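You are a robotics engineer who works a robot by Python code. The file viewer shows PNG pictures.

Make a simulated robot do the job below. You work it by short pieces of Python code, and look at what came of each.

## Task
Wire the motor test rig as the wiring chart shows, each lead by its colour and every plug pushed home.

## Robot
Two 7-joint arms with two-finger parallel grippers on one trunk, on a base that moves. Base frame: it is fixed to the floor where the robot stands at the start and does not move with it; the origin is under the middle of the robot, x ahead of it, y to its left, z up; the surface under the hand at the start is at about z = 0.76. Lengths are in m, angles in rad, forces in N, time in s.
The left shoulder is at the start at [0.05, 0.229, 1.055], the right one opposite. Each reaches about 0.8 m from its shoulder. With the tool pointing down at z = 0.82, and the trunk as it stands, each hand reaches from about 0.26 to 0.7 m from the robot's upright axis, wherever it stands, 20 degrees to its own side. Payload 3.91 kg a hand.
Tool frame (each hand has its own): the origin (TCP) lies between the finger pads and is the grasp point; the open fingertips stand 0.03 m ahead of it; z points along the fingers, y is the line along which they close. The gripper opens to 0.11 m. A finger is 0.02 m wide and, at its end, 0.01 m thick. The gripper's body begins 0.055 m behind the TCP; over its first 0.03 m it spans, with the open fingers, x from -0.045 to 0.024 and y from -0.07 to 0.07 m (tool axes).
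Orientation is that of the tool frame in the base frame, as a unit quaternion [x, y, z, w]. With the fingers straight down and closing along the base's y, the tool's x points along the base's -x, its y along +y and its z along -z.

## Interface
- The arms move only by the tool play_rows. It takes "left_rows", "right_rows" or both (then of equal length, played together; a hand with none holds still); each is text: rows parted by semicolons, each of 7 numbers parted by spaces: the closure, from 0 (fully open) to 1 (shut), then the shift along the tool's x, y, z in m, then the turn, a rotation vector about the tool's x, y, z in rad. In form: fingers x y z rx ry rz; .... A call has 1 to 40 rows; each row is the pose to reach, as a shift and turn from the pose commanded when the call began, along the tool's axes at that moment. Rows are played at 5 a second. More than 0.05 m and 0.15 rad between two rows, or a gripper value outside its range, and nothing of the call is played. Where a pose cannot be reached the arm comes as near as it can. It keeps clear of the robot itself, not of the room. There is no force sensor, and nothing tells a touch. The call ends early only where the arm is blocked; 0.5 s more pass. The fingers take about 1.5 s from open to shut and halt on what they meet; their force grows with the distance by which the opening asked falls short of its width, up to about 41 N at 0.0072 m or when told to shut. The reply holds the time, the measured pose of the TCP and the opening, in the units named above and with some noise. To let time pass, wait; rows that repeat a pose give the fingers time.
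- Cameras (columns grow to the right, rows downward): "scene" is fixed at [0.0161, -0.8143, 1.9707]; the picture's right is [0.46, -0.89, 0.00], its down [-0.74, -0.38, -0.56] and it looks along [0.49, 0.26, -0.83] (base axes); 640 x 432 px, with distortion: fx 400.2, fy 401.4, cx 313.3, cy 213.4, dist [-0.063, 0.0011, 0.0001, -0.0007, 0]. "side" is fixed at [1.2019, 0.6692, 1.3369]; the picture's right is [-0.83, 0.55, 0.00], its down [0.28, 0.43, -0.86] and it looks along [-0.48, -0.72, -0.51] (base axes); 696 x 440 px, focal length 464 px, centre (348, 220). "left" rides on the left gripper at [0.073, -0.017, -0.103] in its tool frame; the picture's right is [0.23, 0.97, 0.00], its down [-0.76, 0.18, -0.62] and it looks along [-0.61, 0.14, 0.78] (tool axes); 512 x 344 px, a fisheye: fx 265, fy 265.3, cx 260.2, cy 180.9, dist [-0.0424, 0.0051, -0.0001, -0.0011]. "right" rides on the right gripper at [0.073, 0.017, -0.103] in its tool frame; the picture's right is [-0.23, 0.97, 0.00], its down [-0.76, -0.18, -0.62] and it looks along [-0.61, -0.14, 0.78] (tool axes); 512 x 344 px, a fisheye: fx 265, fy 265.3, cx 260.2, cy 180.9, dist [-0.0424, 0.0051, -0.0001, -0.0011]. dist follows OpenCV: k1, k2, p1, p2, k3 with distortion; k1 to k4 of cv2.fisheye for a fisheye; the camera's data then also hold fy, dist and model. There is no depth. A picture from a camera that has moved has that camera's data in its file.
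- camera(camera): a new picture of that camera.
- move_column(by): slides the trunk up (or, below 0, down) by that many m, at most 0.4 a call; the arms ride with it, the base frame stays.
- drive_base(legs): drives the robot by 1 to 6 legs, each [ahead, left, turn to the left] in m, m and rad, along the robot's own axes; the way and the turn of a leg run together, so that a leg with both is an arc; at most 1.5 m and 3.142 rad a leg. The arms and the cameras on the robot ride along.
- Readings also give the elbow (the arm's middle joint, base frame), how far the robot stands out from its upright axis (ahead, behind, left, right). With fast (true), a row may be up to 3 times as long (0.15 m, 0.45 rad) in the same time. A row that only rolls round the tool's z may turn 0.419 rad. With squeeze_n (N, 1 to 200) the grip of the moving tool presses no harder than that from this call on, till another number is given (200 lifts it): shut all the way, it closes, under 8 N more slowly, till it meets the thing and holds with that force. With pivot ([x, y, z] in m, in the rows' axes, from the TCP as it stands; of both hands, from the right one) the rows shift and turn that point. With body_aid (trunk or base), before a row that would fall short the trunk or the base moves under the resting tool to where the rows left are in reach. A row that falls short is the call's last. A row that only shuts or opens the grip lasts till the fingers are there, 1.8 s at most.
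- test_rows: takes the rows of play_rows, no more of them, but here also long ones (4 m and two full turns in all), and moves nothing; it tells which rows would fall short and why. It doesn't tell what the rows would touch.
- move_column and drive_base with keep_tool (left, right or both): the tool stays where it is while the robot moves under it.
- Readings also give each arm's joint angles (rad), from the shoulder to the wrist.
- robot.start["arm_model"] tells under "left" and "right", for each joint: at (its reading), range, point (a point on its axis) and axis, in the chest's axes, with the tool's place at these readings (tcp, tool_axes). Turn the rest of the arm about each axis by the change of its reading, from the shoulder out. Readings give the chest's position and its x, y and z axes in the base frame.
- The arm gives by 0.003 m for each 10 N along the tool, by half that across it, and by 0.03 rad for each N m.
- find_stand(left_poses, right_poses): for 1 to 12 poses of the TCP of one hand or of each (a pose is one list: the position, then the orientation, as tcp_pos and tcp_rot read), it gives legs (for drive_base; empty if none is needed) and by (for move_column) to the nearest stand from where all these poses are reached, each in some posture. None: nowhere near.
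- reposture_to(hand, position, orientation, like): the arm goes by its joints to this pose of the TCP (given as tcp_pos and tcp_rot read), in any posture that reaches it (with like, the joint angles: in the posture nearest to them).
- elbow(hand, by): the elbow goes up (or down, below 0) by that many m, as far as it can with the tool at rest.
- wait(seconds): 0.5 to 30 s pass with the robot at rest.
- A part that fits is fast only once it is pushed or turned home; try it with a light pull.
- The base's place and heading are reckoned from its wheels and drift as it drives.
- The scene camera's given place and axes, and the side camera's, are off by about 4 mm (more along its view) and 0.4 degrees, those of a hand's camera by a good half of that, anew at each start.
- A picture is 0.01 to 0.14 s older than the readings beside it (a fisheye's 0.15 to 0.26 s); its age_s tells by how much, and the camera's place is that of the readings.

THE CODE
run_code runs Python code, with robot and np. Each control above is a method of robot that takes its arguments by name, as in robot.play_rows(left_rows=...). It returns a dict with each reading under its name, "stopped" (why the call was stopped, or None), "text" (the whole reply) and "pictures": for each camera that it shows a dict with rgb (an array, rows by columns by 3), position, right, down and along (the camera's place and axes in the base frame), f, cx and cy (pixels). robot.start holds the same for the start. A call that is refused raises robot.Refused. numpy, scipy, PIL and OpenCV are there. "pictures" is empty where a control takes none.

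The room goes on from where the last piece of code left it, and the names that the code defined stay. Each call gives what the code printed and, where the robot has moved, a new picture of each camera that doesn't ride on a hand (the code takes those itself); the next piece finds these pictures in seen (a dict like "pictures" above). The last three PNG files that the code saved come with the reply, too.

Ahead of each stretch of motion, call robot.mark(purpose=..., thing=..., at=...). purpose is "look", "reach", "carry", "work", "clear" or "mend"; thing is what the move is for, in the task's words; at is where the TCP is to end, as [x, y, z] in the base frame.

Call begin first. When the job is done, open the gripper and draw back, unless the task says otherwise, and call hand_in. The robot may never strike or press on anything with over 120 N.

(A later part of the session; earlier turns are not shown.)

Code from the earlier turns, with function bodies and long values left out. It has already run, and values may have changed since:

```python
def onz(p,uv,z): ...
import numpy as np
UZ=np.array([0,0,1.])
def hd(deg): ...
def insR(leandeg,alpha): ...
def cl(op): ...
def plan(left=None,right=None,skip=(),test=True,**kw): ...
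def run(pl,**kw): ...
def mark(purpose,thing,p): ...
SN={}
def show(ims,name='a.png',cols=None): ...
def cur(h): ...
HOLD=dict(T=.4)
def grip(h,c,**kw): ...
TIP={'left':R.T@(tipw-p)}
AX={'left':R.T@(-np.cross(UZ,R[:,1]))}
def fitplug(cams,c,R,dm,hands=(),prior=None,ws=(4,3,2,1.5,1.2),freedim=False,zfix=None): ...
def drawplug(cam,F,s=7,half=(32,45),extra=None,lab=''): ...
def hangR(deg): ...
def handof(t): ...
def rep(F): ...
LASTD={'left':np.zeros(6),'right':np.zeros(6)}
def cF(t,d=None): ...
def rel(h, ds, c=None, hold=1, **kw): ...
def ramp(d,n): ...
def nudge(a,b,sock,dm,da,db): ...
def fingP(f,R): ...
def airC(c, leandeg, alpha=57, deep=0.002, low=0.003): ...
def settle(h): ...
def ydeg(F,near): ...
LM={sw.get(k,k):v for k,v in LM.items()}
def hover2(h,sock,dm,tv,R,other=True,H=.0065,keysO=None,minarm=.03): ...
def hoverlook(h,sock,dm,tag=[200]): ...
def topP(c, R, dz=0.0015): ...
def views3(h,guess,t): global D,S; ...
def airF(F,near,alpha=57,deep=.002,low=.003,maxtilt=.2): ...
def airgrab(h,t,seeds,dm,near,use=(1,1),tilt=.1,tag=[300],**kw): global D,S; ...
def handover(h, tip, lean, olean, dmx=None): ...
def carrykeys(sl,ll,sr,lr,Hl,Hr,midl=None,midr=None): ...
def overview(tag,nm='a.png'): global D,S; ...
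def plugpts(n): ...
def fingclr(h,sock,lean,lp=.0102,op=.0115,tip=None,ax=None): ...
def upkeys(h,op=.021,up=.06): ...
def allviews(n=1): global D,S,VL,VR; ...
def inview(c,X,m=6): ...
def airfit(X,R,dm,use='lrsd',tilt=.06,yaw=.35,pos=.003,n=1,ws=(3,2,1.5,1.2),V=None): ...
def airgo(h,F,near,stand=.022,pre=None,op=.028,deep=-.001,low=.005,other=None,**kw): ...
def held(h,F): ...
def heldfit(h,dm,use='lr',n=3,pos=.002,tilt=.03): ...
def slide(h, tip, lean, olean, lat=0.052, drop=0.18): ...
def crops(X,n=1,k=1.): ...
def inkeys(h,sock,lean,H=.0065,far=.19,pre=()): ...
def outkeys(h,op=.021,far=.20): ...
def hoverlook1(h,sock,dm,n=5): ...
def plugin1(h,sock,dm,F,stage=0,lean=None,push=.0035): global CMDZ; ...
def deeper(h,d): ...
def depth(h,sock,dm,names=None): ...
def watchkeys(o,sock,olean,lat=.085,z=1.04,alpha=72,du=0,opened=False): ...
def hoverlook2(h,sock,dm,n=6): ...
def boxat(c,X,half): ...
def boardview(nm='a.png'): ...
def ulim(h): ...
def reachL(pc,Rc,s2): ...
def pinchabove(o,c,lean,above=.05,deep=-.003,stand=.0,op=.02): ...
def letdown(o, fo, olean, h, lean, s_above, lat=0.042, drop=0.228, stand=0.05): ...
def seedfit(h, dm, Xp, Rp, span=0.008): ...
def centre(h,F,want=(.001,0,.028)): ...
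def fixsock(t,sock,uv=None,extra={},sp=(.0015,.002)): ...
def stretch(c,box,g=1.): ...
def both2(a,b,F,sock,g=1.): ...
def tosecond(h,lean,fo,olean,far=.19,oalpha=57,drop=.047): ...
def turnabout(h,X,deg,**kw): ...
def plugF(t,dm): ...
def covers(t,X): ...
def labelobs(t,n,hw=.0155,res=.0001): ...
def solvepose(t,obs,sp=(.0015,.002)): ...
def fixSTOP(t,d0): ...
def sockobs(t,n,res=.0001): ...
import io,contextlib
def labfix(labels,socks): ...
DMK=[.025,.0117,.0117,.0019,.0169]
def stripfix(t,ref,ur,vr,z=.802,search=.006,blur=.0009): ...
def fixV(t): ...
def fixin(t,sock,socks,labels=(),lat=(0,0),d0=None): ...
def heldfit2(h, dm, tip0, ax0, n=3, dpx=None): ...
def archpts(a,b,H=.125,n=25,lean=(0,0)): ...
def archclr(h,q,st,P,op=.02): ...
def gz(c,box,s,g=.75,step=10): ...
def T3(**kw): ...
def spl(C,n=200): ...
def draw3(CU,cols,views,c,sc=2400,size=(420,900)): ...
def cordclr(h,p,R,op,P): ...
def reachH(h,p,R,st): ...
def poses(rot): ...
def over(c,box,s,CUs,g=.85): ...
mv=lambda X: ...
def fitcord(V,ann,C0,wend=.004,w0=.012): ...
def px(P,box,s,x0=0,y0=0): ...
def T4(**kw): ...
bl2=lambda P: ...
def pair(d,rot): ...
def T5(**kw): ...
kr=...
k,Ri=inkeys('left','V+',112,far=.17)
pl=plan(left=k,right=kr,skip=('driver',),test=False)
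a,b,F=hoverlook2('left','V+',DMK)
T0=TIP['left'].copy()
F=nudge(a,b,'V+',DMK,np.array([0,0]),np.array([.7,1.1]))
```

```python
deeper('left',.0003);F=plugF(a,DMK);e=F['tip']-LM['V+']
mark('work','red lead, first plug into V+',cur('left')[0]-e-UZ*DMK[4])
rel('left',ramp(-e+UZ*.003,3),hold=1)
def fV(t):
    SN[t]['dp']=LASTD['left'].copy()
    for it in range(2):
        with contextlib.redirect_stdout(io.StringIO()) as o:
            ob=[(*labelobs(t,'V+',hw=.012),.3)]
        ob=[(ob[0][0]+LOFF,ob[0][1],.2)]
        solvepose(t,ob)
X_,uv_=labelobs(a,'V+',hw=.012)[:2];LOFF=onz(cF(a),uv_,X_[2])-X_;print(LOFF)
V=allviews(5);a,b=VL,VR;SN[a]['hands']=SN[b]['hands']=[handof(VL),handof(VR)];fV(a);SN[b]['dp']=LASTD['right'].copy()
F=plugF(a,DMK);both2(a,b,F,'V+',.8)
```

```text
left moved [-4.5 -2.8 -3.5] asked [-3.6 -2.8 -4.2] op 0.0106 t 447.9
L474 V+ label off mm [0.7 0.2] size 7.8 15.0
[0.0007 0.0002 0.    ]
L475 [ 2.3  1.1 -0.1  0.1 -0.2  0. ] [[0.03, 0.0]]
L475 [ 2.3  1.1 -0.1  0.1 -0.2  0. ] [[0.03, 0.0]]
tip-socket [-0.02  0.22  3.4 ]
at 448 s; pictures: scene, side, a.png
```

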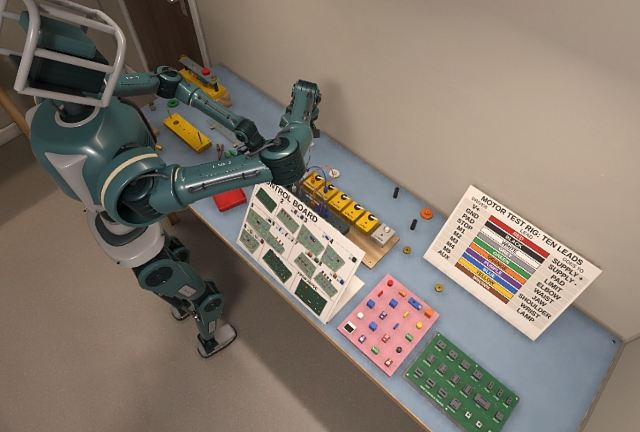

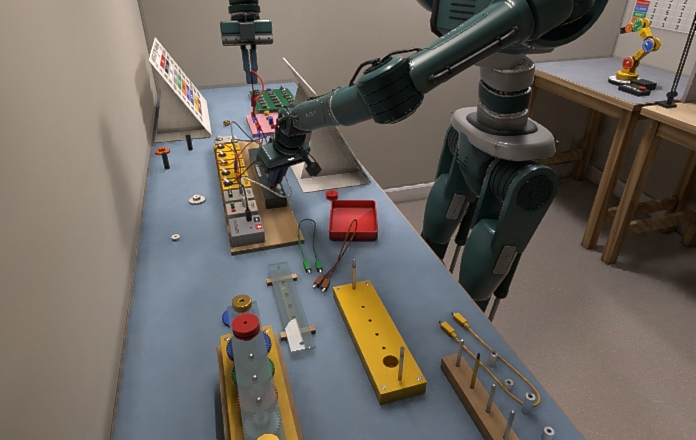

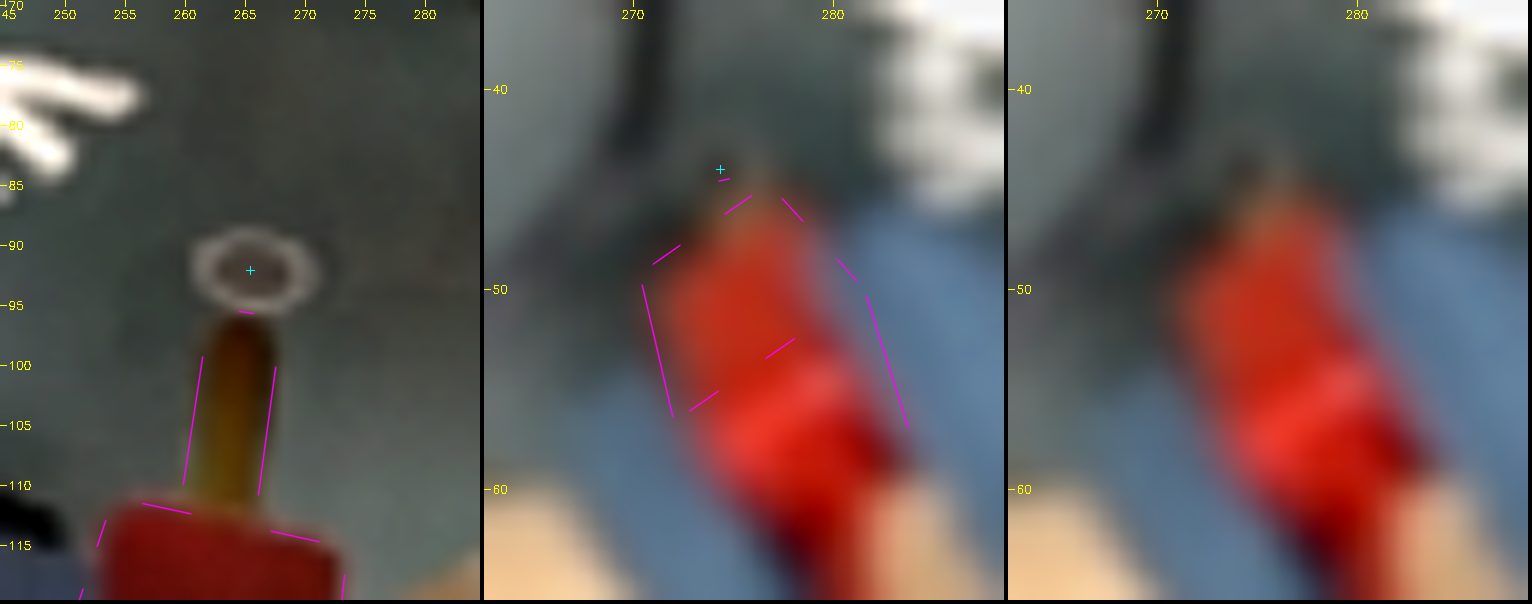

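```python
a,F,ok=plugin1('left','V+',DMK,F,fix=fV)
```

```text
left moved [ 1.3 -0.3 -8.7] asked [ 0.  -0.2 -8.9] op 0.0106 t 449.4
L476 [ 1.8  1.1 -0.4  0.1 -0.2  0. ] [[0.02, -0.0]]
L476 [ 1.7  1.1 -0.4  0.1 -0.2  0. ] [[0.02, -0.0]]
entered tip-socket mm [ 0.77 -0.38 -5.55] ax [ 0.004 -0.006 -1.   ]
left moved [ -0.4  -0.5 -10.6] asked [ -0.4   0.2 -14.8] op 0.0106 t 450.7
L477 [ 2.6  1.6 -0.7  0.1 -0.2  0. ] [[0.03, -0.0]]
L477 [ 2.6  1.6 -0.7  0.1 -0.2  0. ] [[0.03, -0.0]]
home tip-socket mm [  1.49  -0.56 -16.34] ax [ 0.008 -0.009 -1.   ]
left moved [ 0.1 -0.3  0. ] asked [0.  0.  5.7] op 0.0106 t 452.0
L478 [ 2.6  1.7 -0.8  0.1 -0.2  0. ] [[0.03, -0.0]]
L478 [ 2.6  1.7 -0.8  0.1 -0.2  0. ] [[0.03, -0.0]]
pulled tip-socket mm [  1.51  -0.42 -16.59] ax [ 0.006 -0.004 -1.   ]
HOLDS
at 452 s; pictures: scene, side, a.png
```

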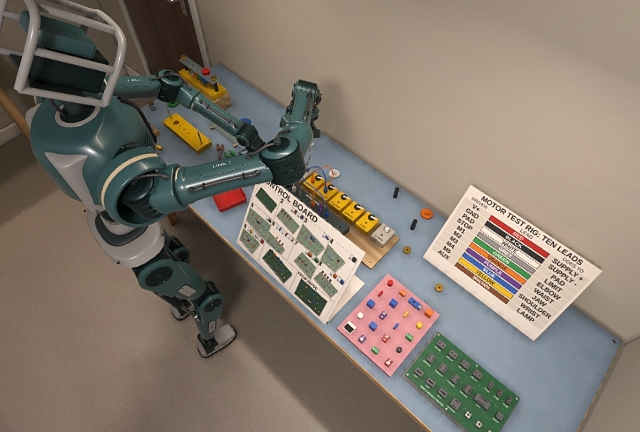

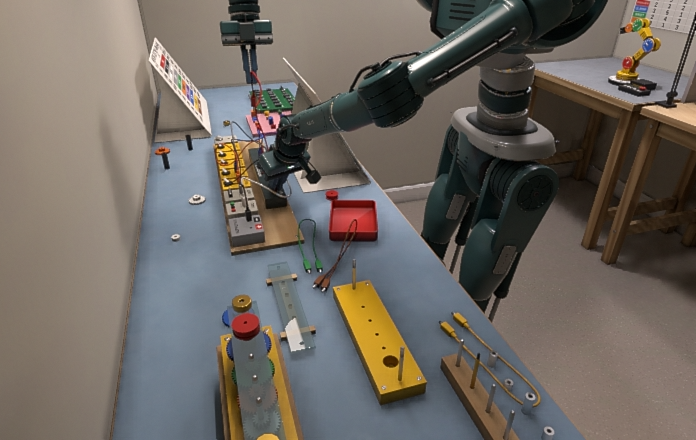

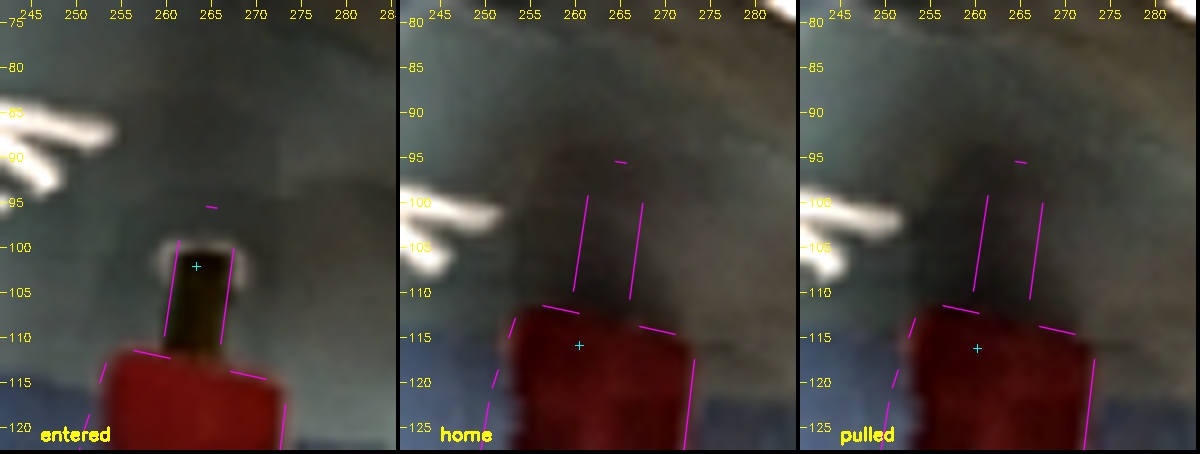

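```python
V=allviews(3)
show([over(V['d'],(230,50,310,200),5.5,{}),over(V['r'],(200,20,340,225),4,{})])
```

```text
at 452 s; pictures: a.png
```

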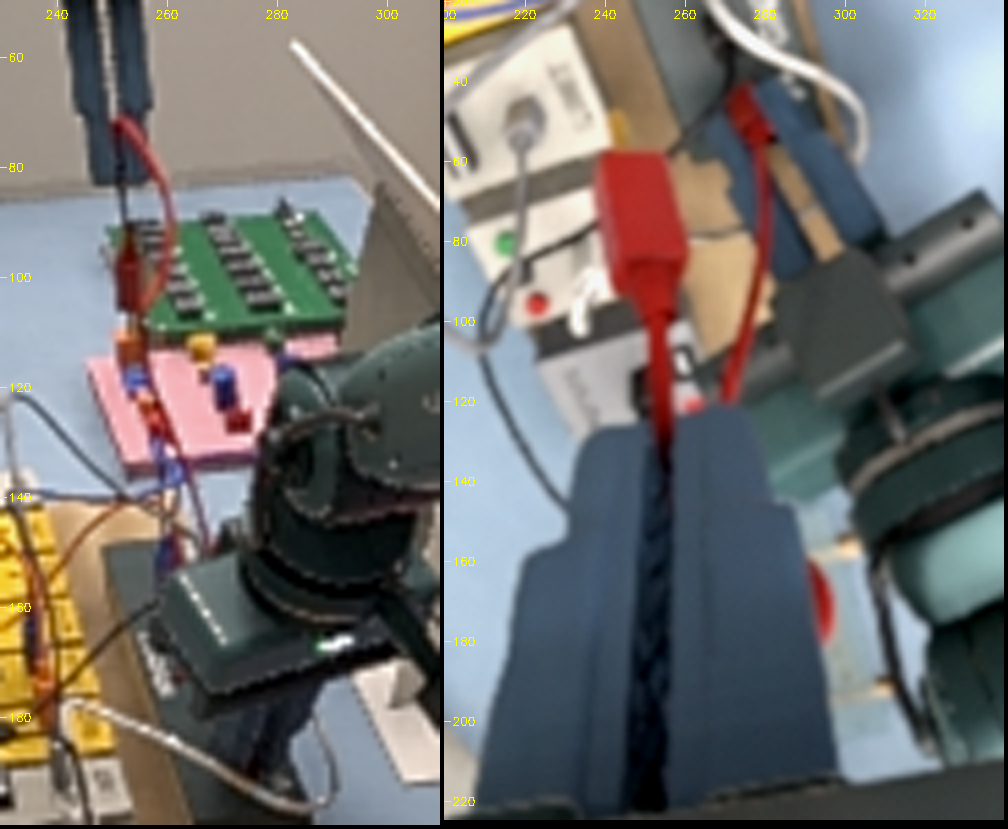

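```python
X=T5(r=(249.5,72),d=(252.8,98.5));hs=[handof(VL),handof(VR)];ims=[]
for y0 in(70,85,100,115):
    F_=fitplug([V['r'],V['d']],X,hangR(y0),DMK,hs,prior=[.003]*3+[.12,.12,.15],ws=(3,2,1.5,1.2));rep(F_);print(ydeg(F_,90))
    ims.append(drawplug(stretch(V['r'],(225,35,275,110),.7),F_,8,(22,36)))
show(ims);print(cur('right')[0]+cur('right')[1][:,2]*.03)
```

```text
[ 0.8513 -0.1351  1.0159] [[-2.0, 0.5], [0.6, 0.0]]
c [ 0.8521 -0.1323  1.0115] tip [ 0.8547 -0.1325  0.9822] ax [ 0.089 -0.007 -0.996] y [0.312 0.95  0.021] sd [0.09 0.46 0.41] [0.053 0.013 0.019] dm [25.  11.7 11.7  1.9 16.9] rms 0.27 n 25
71.8291911438178
c [ 0.8515 -0.1332  1.0117] tip [ 0.8531 -0.1387  0.9829] ax [ 0.054 -0.187 -0.981] y [-0.039  0.981 -0.189] sd [0.11 0.4  0.38] [0.046 0.012 0.019] dm [25.  11.7 11.7  1.9 16.9] rms 0.18 n 21
92.26575592556131
c [ 0.8519 -0.1305  1.0124] tip [ 0.8532 -0.137   0.9838] ax [ 0.045 -0.222 -0.974] y [-0.045  0.973 -0.224] sd [0.1  0.28 0.38] [0.025 0.009 0.018] dm [25.  11.7 11.7  1.9 16.9] rms 0.22 n 23
92.66261722267787
c [ 0.8516 -0.1324  1.0109] tip [ 0.8538 -0.1288  0.9818] ax [ 0.074  0.122 -0.99 ] y [-0.046  0.992  0.119] sd [0.13 0.4  0.56] [0.02  0.01  0.024] dm [25.  11.7 11.7  1.9 16.9] rms 0.27 n 18
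92.65574693961135
[ 0.8529 -0.1146  1.0563]
at 452 s; pictures: a.png
```

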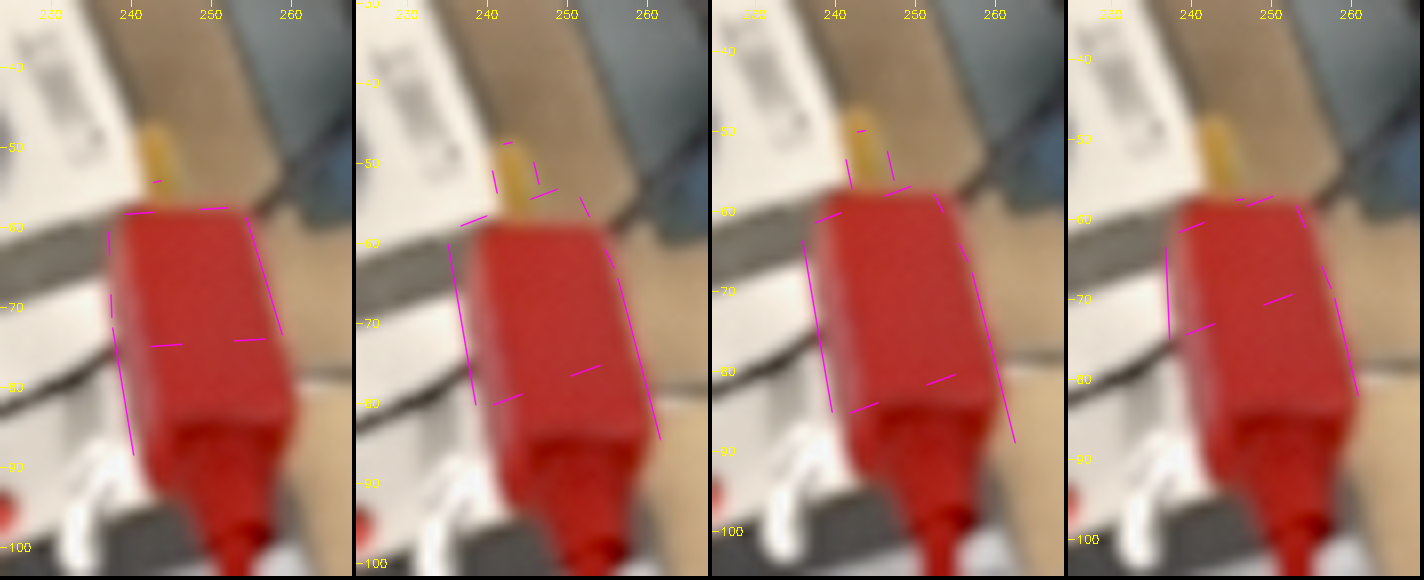

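```python
V,X=tosecond('left',121,(.795,-.045,1.06),-135,far=.17,drop=.05)
```

```text
left rows 25 err 0.0002 arm 0.122 sign row 2 hand 0.024 driver row 3 margin 0.51 j4 qend [ 1.41  0.5  -1.67  2.01  1.   -1.01  0.71]
right rows 25 err 0.0001 arm 0.157 sign row 23 hand 0.077 sign row 24 margin 0.45 j4 qend [ 1.94  0.76 -2.1   2.07  1.39 -0.68  0.51]
arms apart 0.041 row 24; tips 0.081..0.252 end 0.081
["left joints allow a turn about the tool's z of: [4.887, -3.142]", "right joints allow a turn about the tool's z of: [2.443, -3.491]"]
left off target [-0.7 -0.8  1.3] mm [ 0.0066  0.003  -0.0047] q [ 1.42  0.5  -1.67  2.    1.02 -1.01  0.7 ] op 0.0335
right off target [-1.7  1.1  1.7] mm [-0.0013  0.003   0.0034] q [ 1.97  0.75 -2.12  2.07  1.42 -0.67  0.5 ] op 0.0022
at 457 s; pictures: scene, side, a.png, b.png
```

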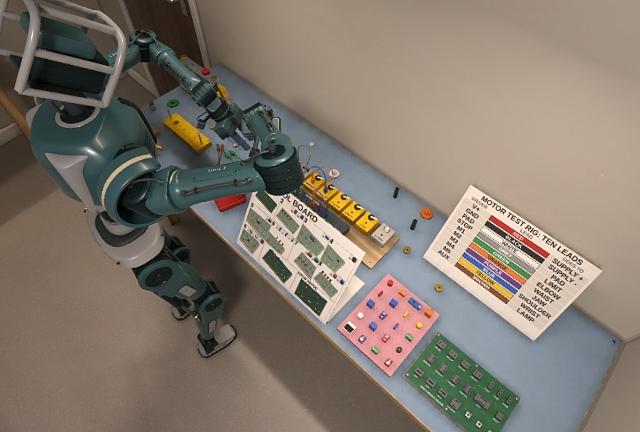

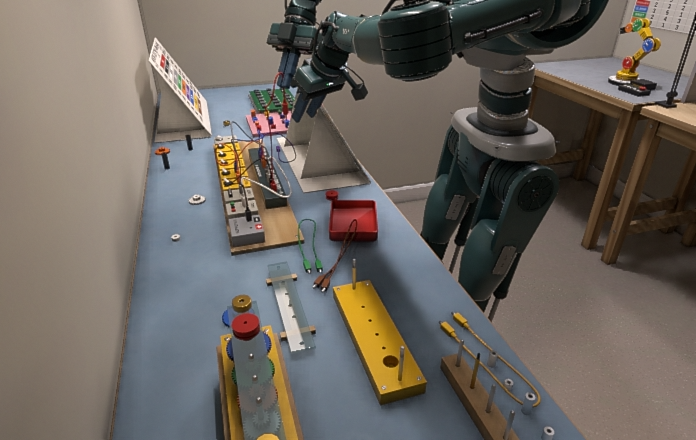

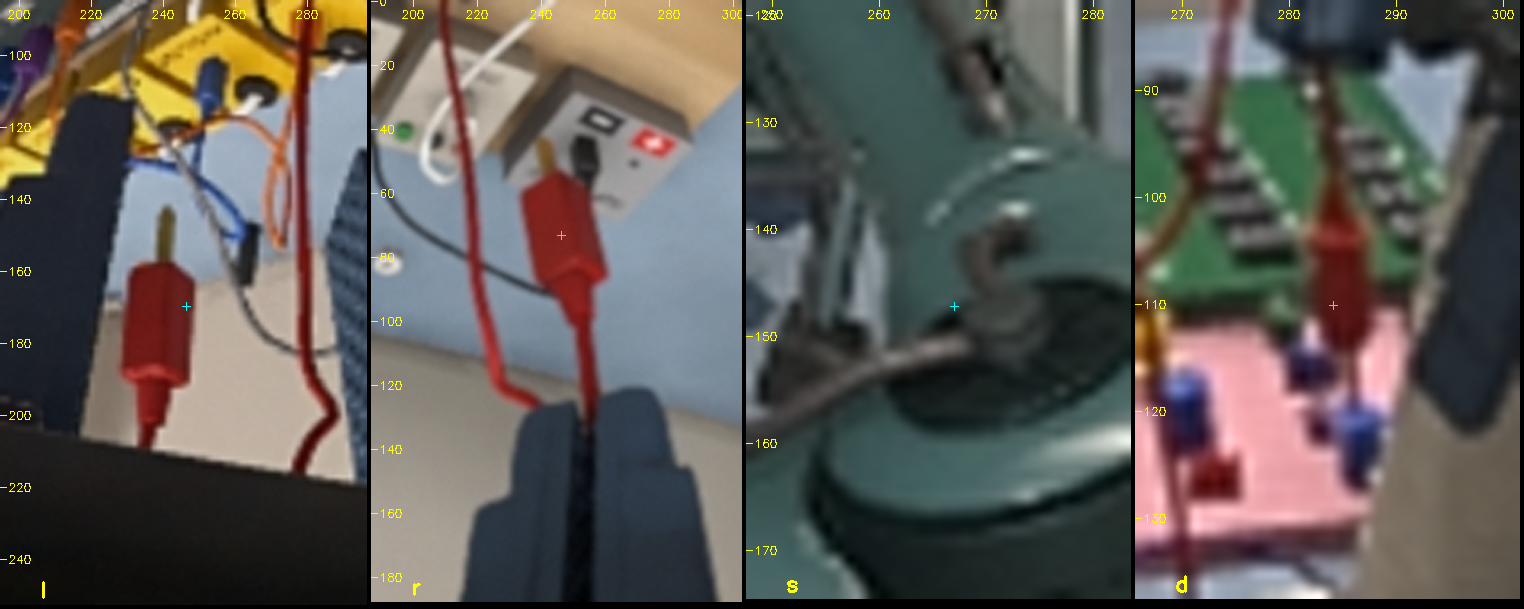

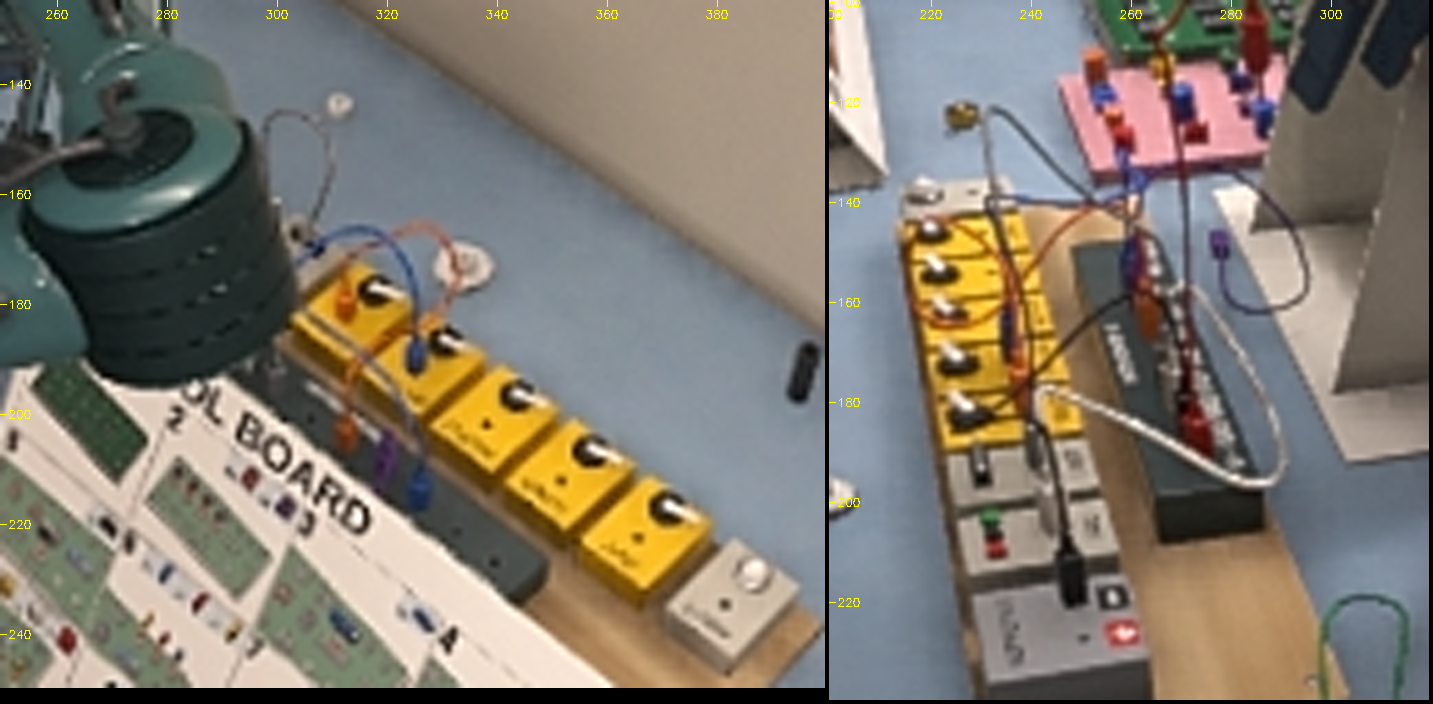

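```python
X=T5(l=(238.5,174),r=(246,72),d=(285,109));hs=[handof(VL),handof(VR)];res=[]
for y0 in(100,115,130,145):
    F_=fitplug([V['l'],V['r']],X,hangR(y0),DMK,hs,prior=[.003]*3+[.08,.08,.15],ws=(3,2,1.5,1.2));print(round(ydeg(F_,120),1),F_['rms'],F_['n']);res.append((F_['rms']-.012*F_['n'],F_))
F=min(res,key=lambda r:r[0])[1];F=airfit(F['c'],F['R'],DMK,'lr',V=V,ws=(1.8,1.3),yaw=.1)
```

```text
[ 0.7915 -0.048   1.0128] [[1.4, -1.6], [-0.8, -0.3], [0.2, -0.7]]
106.8 0.2751541133592973 28
104.8 0.24382903439165876 27
147.4 0.19430692110924414 28
147.5 0.19788592456727655 28
c [ 0.7905 -0.0477  1.0155] tip [ 0.7896 -0.0505  0.9863] ax [-0.032 -0.097 -0.995] y [-0.842  0.539 -0.025] sd [0.07 0.07 0.11] [0.006 0.006 0.015] dm [25.  11.7 11.7  1.9 16.9] rms 0.24 n 30
{'l': 16, 'r': 14}
at 457 s; pictures: a.png
```

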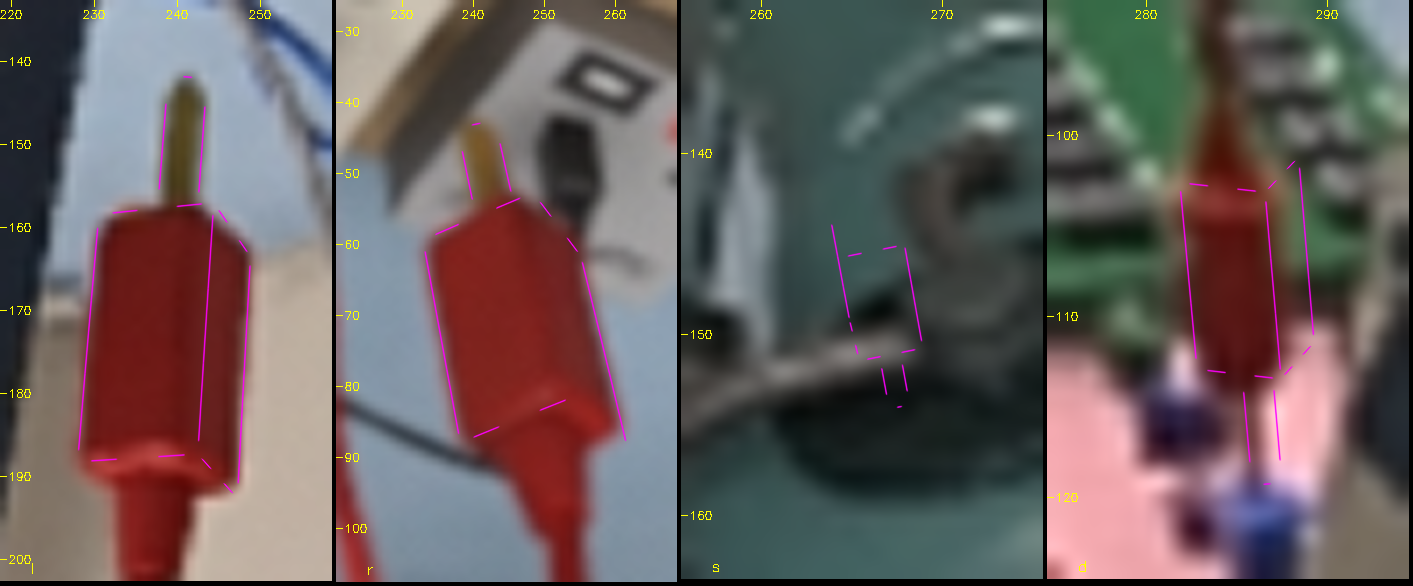

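```python
LC=np.array([T5(l=(279,150),r=(215,40)),T5(l=(288,199),d=(268,104))])
for near in(147,57):
    pa,Ra,ld=airF(F,near,deep=-.001,low=.005);print(ld)
    pl=plan(left=[dict(p=pa+hd(ld)*.03,R=Ra,v=.11),dict(p=pa,v=.05,c=cl(.026)),HOLD],test=False)
pa,Ra=airC(F['c'],138,deep=-.001,low=.005);pl=plan(left=[dict(p=pa+hd(138)*.03,R=Ra,v=.11),dict(p=pa,v=.05,c=cl(.026)),HOLD],test=False)
```

```text
[ 0.8233 -0.0544  0.9671] [[-9.0, -10.8], [-1.4, 14.9]]
[ 0.8309 -0.0328  1.0278] [[-0.8, 3.2], [0.3, 1.2]]
147.34606605879534
left rows 12 err 0.0002 arm 0.153 sign row 9 hand 0.056 sign row 9 margin 0.51 j4 qend [ 1.39  0.2  -1.63  1.81  0.84 -1.3   1.23]
arms apart -0.026 row 9; tips 0.048..0.080 end 0.048
57.346066058795344
left rows 17 err 0.0001 arm 0.215 sign row 0 hand 0.100 sign row 14 margin 0.51 j4 qend [ 1.35  0.23 -1.49  1.23  1.97 -1.21 -1.17]
arms apart 0.025 row 14; tips 0.048..0.080 end 0.048
left rows 11 err 0.0003 arm 0.163 sign row 7 hand 0.065 sign row 5 margin 0.51 j4 qend [ 1.41  0.25 -1.63  1.82  0.9  -1.19  1.05]
arms apart -0.016 row 8; tips 0.048..0.079 end 0.048
at 457 s; pictures: none, as the robot has not moved
```

```python
Ro=insR(-155,57);fo=np.array([.785,-.03,1.06]);X=fo+[-.004,-.002,-.045]
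pa,Ra=airC(X,52,deep=-.001,low=.005)
pl=plan(right=[dict(p=fingP(fo,Ro),R=Ro,v=.04,w=.3)],left=[dict(p=pa+hd(85)*.075,R=insR(85,57),v=.1),dict(p=pa+hd(52)*.055,R=Ra,v=.1),HOLD],test=False)
assert max(pl[x]['ck']['err'] for x in pl)<.002
mark('reach','red lead, second plug',pa);run(pl);V=crops(X,n=2)
```

```text
left rows 15 err 0.0001 arm 0.216 sign row 0 hand 0.106 sign row 0 margin 0.51 j4 qend [ 1.4   0.3  -1.53  1.21  1.98 -1.33 -1.32]
right rows 15 err 0.0001 arm 0.159 sign row 3 hand 0.079 sign row 0 margin 0.34 j4 qend [ 1.94  0.64 -2.07  2.17  1.09 -0.89  1.21]
arms apart 0.040 row 0; tips 0.072..0.086 end 0.072
["left joints allow a turn about the tool's z of: [1.745, -4.712]", "right joints allow a turn about the tool's z of: [2.967, -4.538]"]
left off target [ 0.1  1.5 -1.2] mm [-0.0082  0.0001  0.0059] q [ 1.4   0.31 -1.54  1.22  1.99 -1.32 -1.32] op 0.0335
right off target [1.4 0.5 0.4] mm [ 0.0051 -0.      0.0003] q [ 1.94  0.64 -2.07  2.16  1.09 -0.88  1.2 ] op 0.0022
at 460 s; pictures: scene, side, a.png
```

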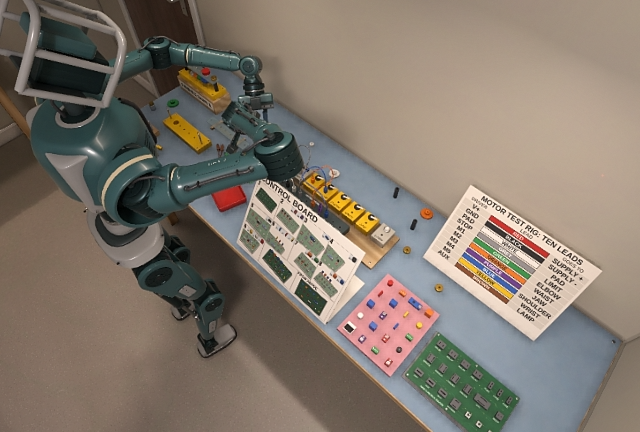

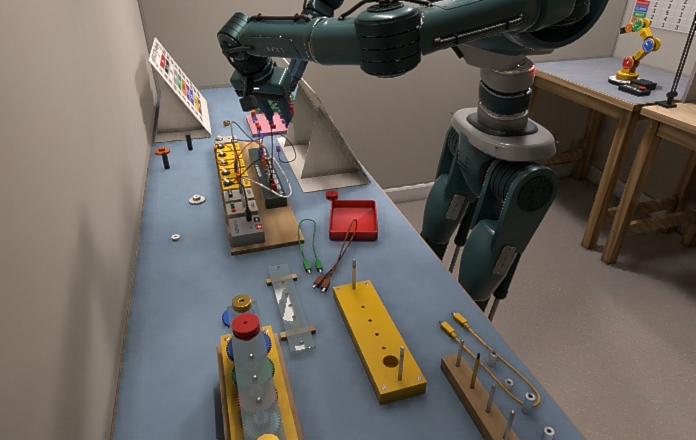

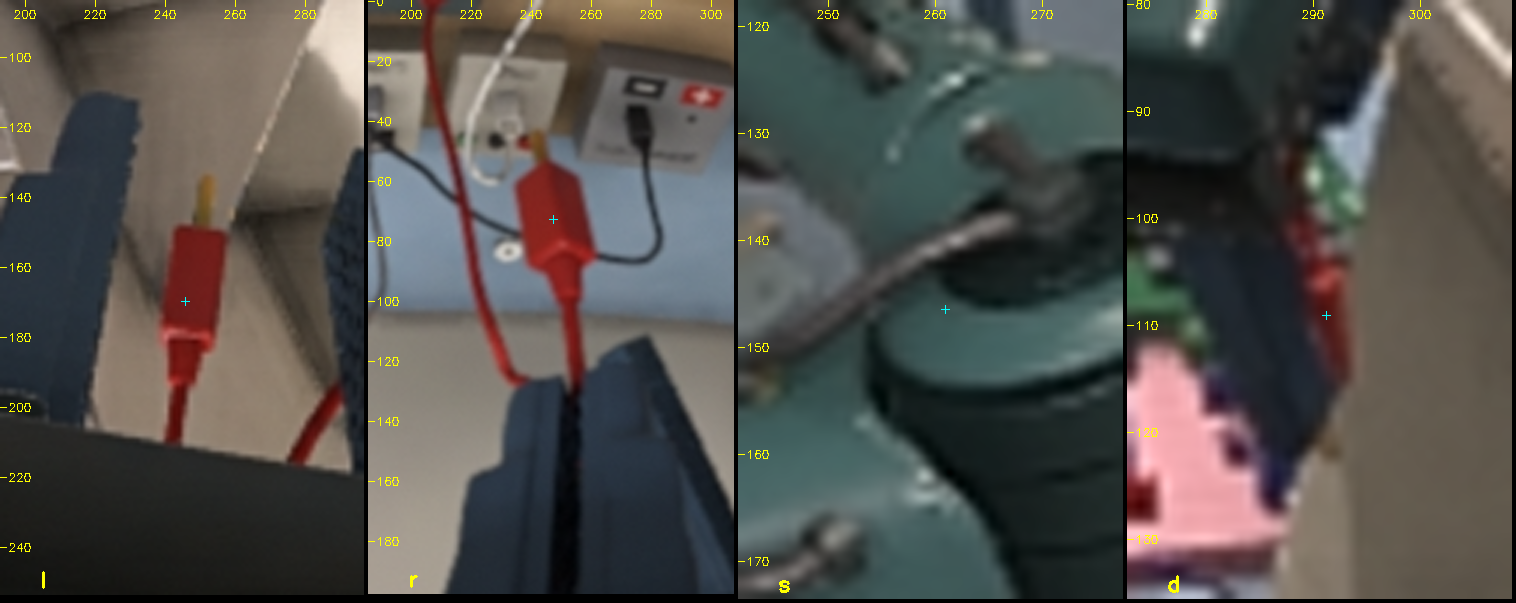

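```python
def bestfit(V,X,dm,use,yaws,near):
    hs=[handof(VL),handof(VR)];res=[]
    for y0 in yaws:
        F_=fitplug([V[k] for k in use],X,hangR(y0),dm,hs,prior=[.003]*3+[.08,.08,.15],ws=(3,2,1.5,1.2));print(round(ydeg(F_,near),1),round(F_['rms'],2),F_['n'],end=' | ');res.append((F_['rms']-.012*F_['n'],F_))
    print();F=min(res,key=lambda r:r[0])[1];return airfit(F['c'],F['R'],dm,use,V=V,ws=(1.8,1.3),yaw=.1)
X=T5(l=(248.3,166),r=(247,71.5));F=bestfit(V,X,DMK,'lr',(35,50,65),55)
```

```text
[ 0.783  -0.0316  1.0121] [[-0.2, -0.2], [-0.3, 0.3]]
57.4 0.26 30 | 57.9 0.22 28 | 57.0 0.26 29 | 
c [ 0.7835 -0.0305  1.013 ] tip [ 0.7813 -0.0328  0.9838] ax [-0.073 -0.078 -0.994] y [ 0.54   0.835 -0.105] sd [0.11 0.09 0.1 ] [0.009 0.006 0.018] dm [25.  11.7 11.7  1.9 16.9] rms 0.26 n 30
{'l': 15, 'r': 15}
at 460 s; pictures: a.png
```

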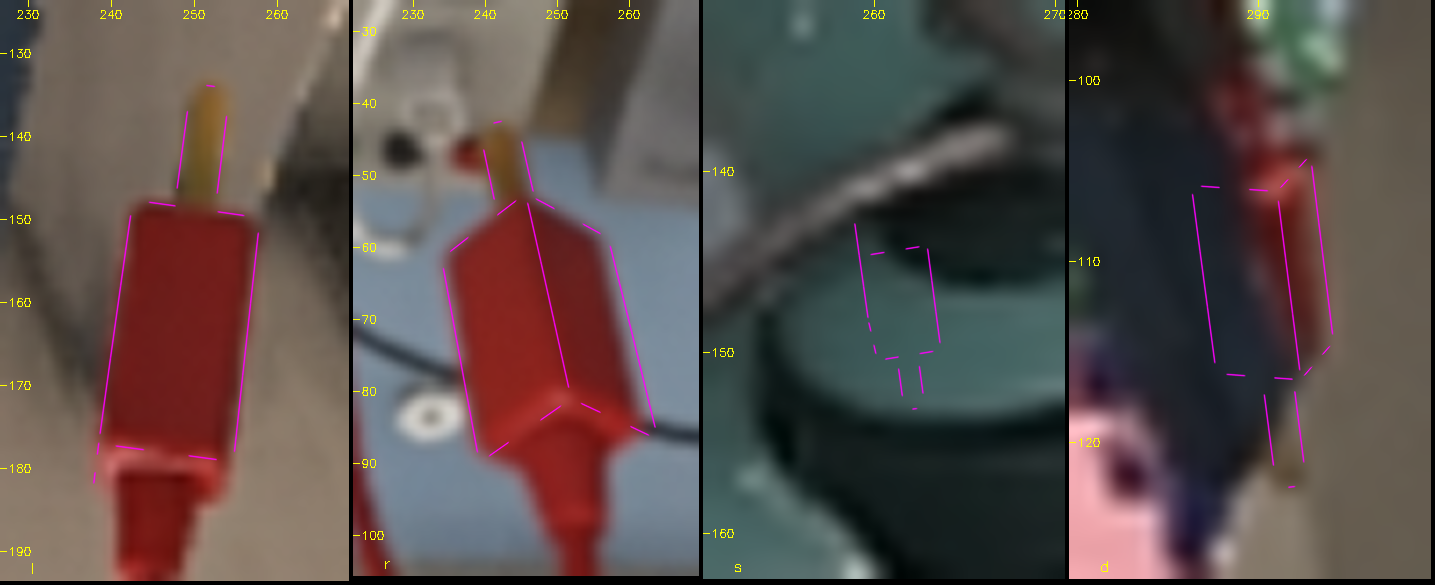

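```python
airgo('left',F,57,stand=.02,op=.026)
V=allviews(3);Xs=seedfit('left',DMK,F['c'],F['R'],span=.004)
F2=airfit(Xs,F['R'],DMK,'lr',V=V,pos=.003,yaw=.15);held('left',F2)
show([over(V['l'],(190,70,350,225),4,{}),over(V['r'],(180,0,340,155),4,{})],'b.png')
```

```text
lean 57.1
left rows 9 err 0.0001 arm 0.222 wall row 0 hand 0.110 sign row 6 margin 0.69 j2 qend [ 1.35  0.29 -1.52  1.31  2.   -1.19 -1.18]
arms apart 0.023 row 6; tips 0.050..0.072 end 0.050
["left joints allow a turn about the tool's z of: [1.745, -4.538]"]
left off target [-0.3  0.6  1.2] mm [ 0.0047 -0.0015 -0.0014] q [ 1.35  0.29 -1.51  1.31  1.98 -1.2  -1.17] op 0.0264
want centre [-0.0003 -0.      0.0277]
c [ 0.7834 -0.031   1.0134] tip [ 0.7809 -0.0325  0.9841] ax [-0.085 -0.051 -0.995] y [ 0.761  0.641 -0.098] sd [0.08 0.09 0.08] [0.007 0.005 0.017] dm [25.  11.7 11.7  1.9 16.9] rms 0.29 n 34
{'l': 19, 'r': 15}
left TIP [ 0.0158 -0.0004  0.0533] AX [ 0.553 -0.042  0.832] centre [-0.0005  0.0008  0.0289]
at 462 s; pictures: scene, side, a.png, b.png
```

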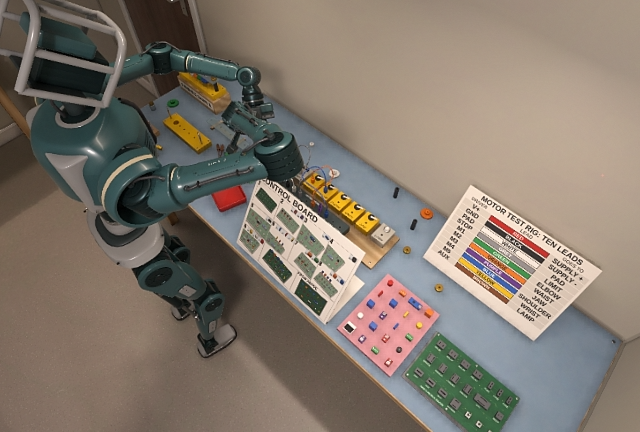

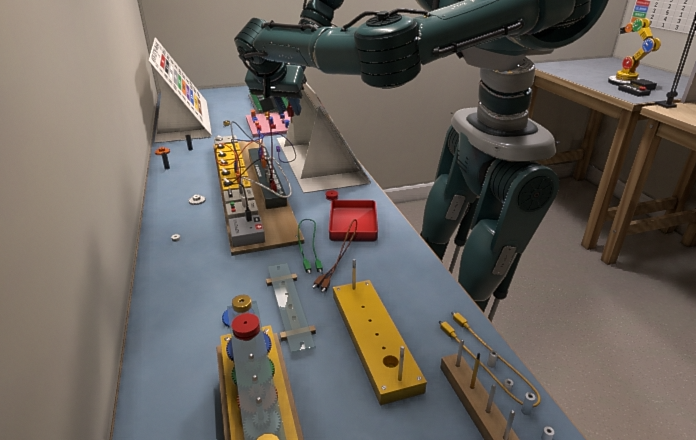

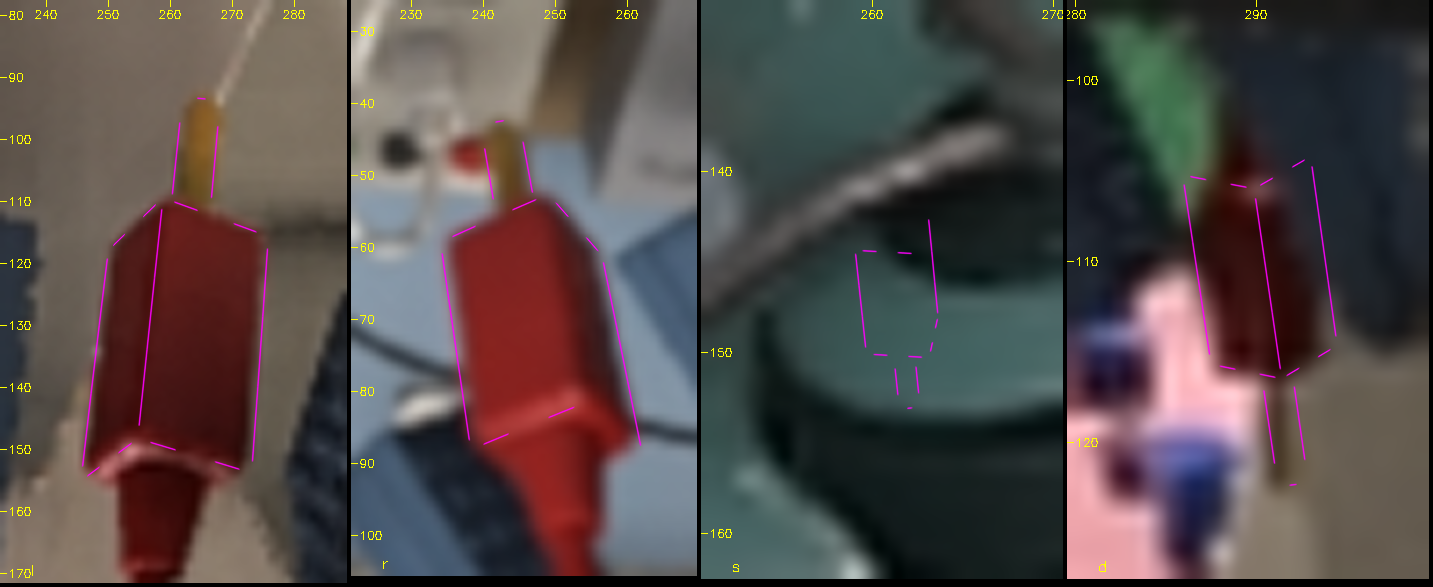

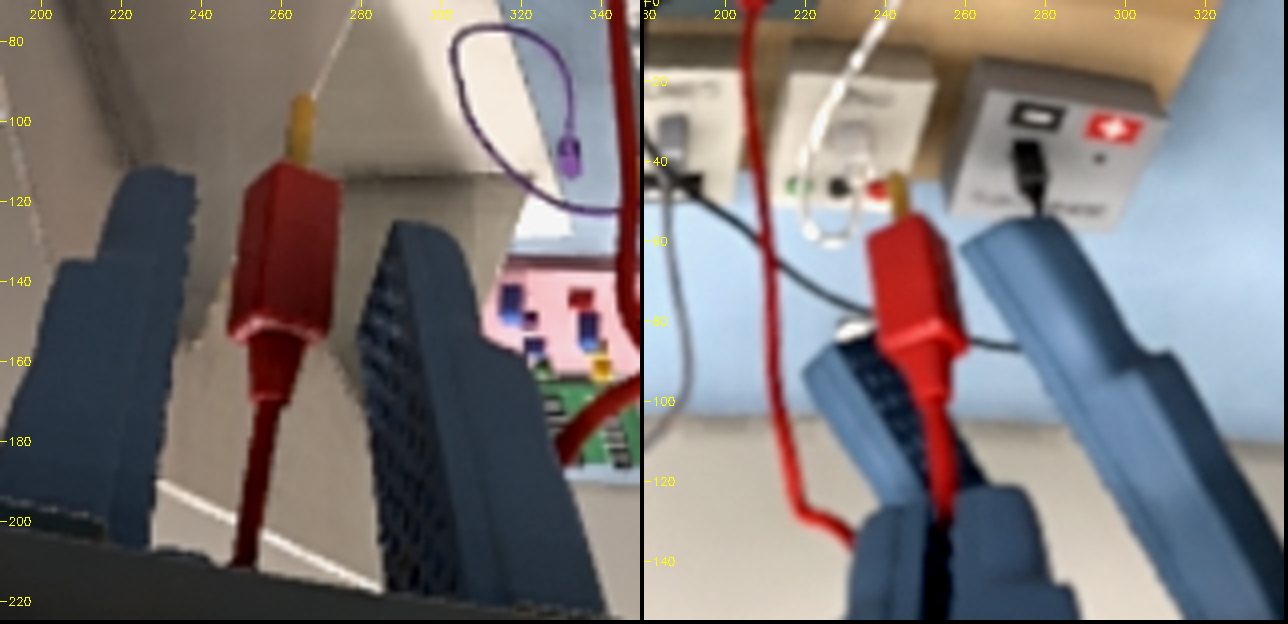

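```python
F3=airfit(F2['c'],F2['R'],DMK,'lr',n=2,pos=.002,yaw=.15);y=ydeg(F3,50);print(y)
turnabout('left',F3['c'],float(np.clip((y-57)*.75,-15,5)))
grip('left',1.0);F=heldfit2('left',DMK,TIP['left']*[1,0,1],AX['left']*[1,0,1])
```

```text
c [ 0.7834 -0.031   1.0134] tip [ 0.781  -0.0325  0.9841] ax [-0.083 -0.05  -0.995] y [ 0.776  0.624 -0.097] sd [0.09 0.09 0.08] [0.007 0.005 0.016] dm [25.  11.7 11.7  1.9 16.9] rms 0.29 n 35
{'l': 20, 'r': 15}
38.80211952333624
left rows 8 err 0.0000 arm 0.226 wall row 5 hand 0.111 sign row 0 margin 0.58 j2 qend [ 1.35  0.18 -1.5   1.11  2.04 -1.39 -1.44]
arms apart 0.023 row 0; tips 0.049..0.049 end 0.049
["left joints allow a turn about the tool's z of: [1.571, -4.712]"]
left off target [-1.7  0.8 -0.9] mm [-0.0032  0.0022 -0.0024] q [ 1.35  0.18 -1.5   1.12  2.04 -1.39 -1.45] op 0.0264
left opening 0.0109 t 464.7
side shift 0.001
c [ 0.7815 -0.0285  1.013 ] tip [ 0.7788 -0.0308  0.9838] ax [-0.091 -0.079 -0.993] y [-0.717 -0.687  0.12 ] sd [0.11 0.1  0.09] [0.007 0.007 0.009] dm [25.  11.7 11.7  1.9 16.9] rms 0.29 n 23
{'l': 11, 'r': 12}
left TIP [ 0.0156 -0.0008  0.0529] AX [ 0.531 -0.004  0.848] centre [ 0.     -0.0006  0.028 ]
at 465 s; pictures: scene, side, a.png
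```

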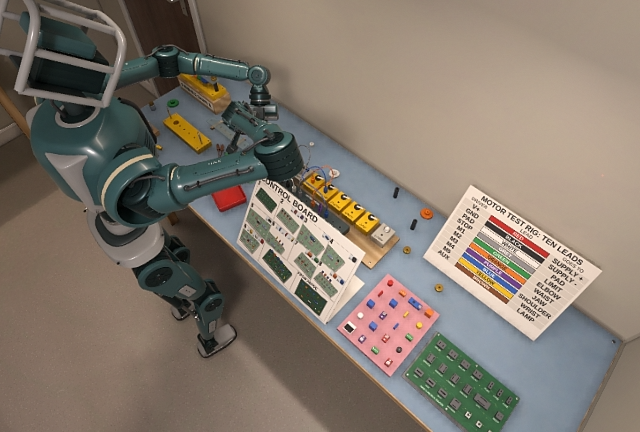

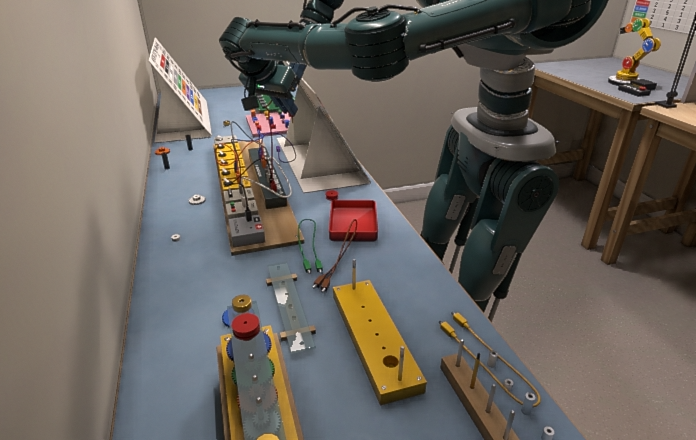

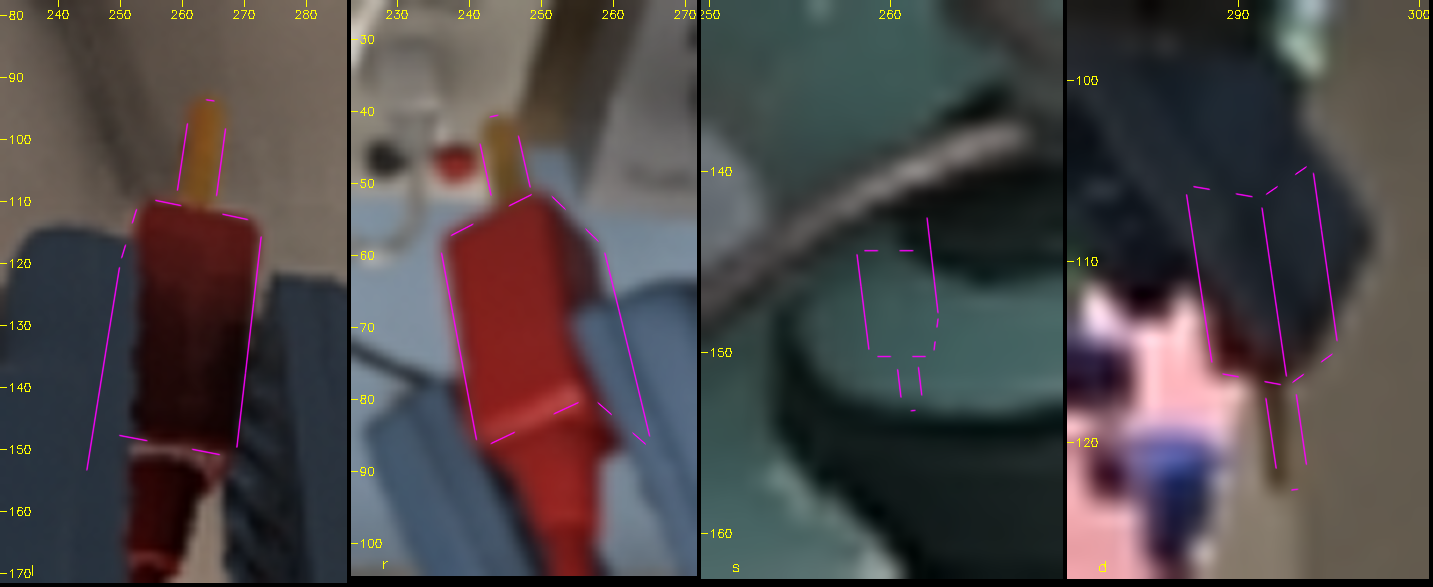

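```python
TIP['left'][1]=-.0003;AX['left'][1]=0
print(fingclr('left','sup+',98,lp=DMK[4]))
pre=[dict(T=1.2)]
k,Ri=inkeys('left','sup+',98,far=.15,pre=pre)
wk=watchkeys('right','sup+',-160,lat=.165,z=1.06,alpha=70);wk=wk[:-1]+[dict(T=1.0)]+wk[-1:]
pl=plan(left=k,right=wk,skip=('knobs','mods'),test=False);assert max(pl[x]['ck']['err'] for x in pl)<.002
tl=pl['left']['tl'] if 'tl' in pl['left'] else None;print(pl['left'].keys())
print('max reach of cord',max(np.linalg.norm(t[0]-LM['V+']) for t in tl))
```

```text
(9, None, 0)
left rows 29 err 0.0002 arm 0.185 mods row 25 hand 0.078 board row 26 margin 0.58 j2 qend [ 1.12  0.4  -1.6   1.    1.81 -0.79 -0.97]
right rows 29 err 0.0002 arm 0.161 sign row 0 hand 0.085 sign row 8 margin 0.27 j4 qend [ 1.95  0.34 -1.97  2.02  1.44 -1.06  1.28]
arms apart 0.023 row 3; tips 0.049..0.280 end 0.280
dict_keys(['p0', 'R0', 'tl', 'on', 'ck'])
max reach of cord 0.31195361923598963
at 465 s; pictures: none, as the robot has not moved
```

```python
k,Ri=inkeys('left','sup+',98,far=.085,pre=pre)
pl=plan(left=k,right=wk,skip=('knobs','mods'),test=False);assert max(pl[x]['ck']['err'] for x in pl)<.002
d_=max(np.linalg.norm(t[0]-LM['V+']-UZ*.036) for t in pl['left']['tl']);print(d_);assert d_<.26
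mark('carry','red lead, second plug to SUPPLY +',k[-2]['p']);run(pl)
a,b,F=hoverlook2('left','sup+',DMK)
```

```text
left rows 26 err 0.0002 arm 0.185 mods row 22 hand 0.078 board row 23 margin 0.58 j2 qend [ 1.12  0.4  -1.61  1.    1.81 -0.79 -0.97]
right rows 26 err 0.0002 arm 0.161 sign row 0 hand 0.085 sign row 8 margin 0.27 j4 qend [ 1.95  0.34 -1.97  2.02  1.44 -1.06  1.28]
arms apart 0.023 row 3; tips 0.049..0.280 end 0.280
0.23626562959411024
["left joints allow a turn about the tool's z of: [1.92, -4.363]", "right joints allow a turn about the tool's z of: [1.745, -4.189]"]
left off target [ 2.2 -0.8  0.8] mm [-0.0006 -0.0003 -0.0013] q [ 1.11  0.4  -1.59  0.98  1.81 -0.8  -0.98] op 0.0109
right off target [ 1.4 -1.6  0.6] mm [-0.001   0.002  -0.0023] q [ 1.96  0.34 -1.98  2.02  1.44 -1.05  1.28] op 0.0183
L485 fix [ 2.6  1.7 -0.8  0.1 -0.2  0. ] {}
L485 socket seen - marked px [3.11 0.55] pk 70 at [259.  85.]
R485 fix [ 0.6  1.2  0.5 -0.6 -0.5  1. ] {'elbow': 0.88, 'wrist': 0.49, 'jaw': 0.12, 'M1': 0.04, 'M5': 0.17, 'AUX': 0.24}
R485 socket seen - marked px [0.25 0.81] pk 32 at [269.  85.]
tip-socket mm [4.83 0.87 6.47] ax [ 0.    -0.001 -1.   ] arm clr [0.185, 0.209]
at 470 s; pictures: scene, side, a.png, b.png
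```

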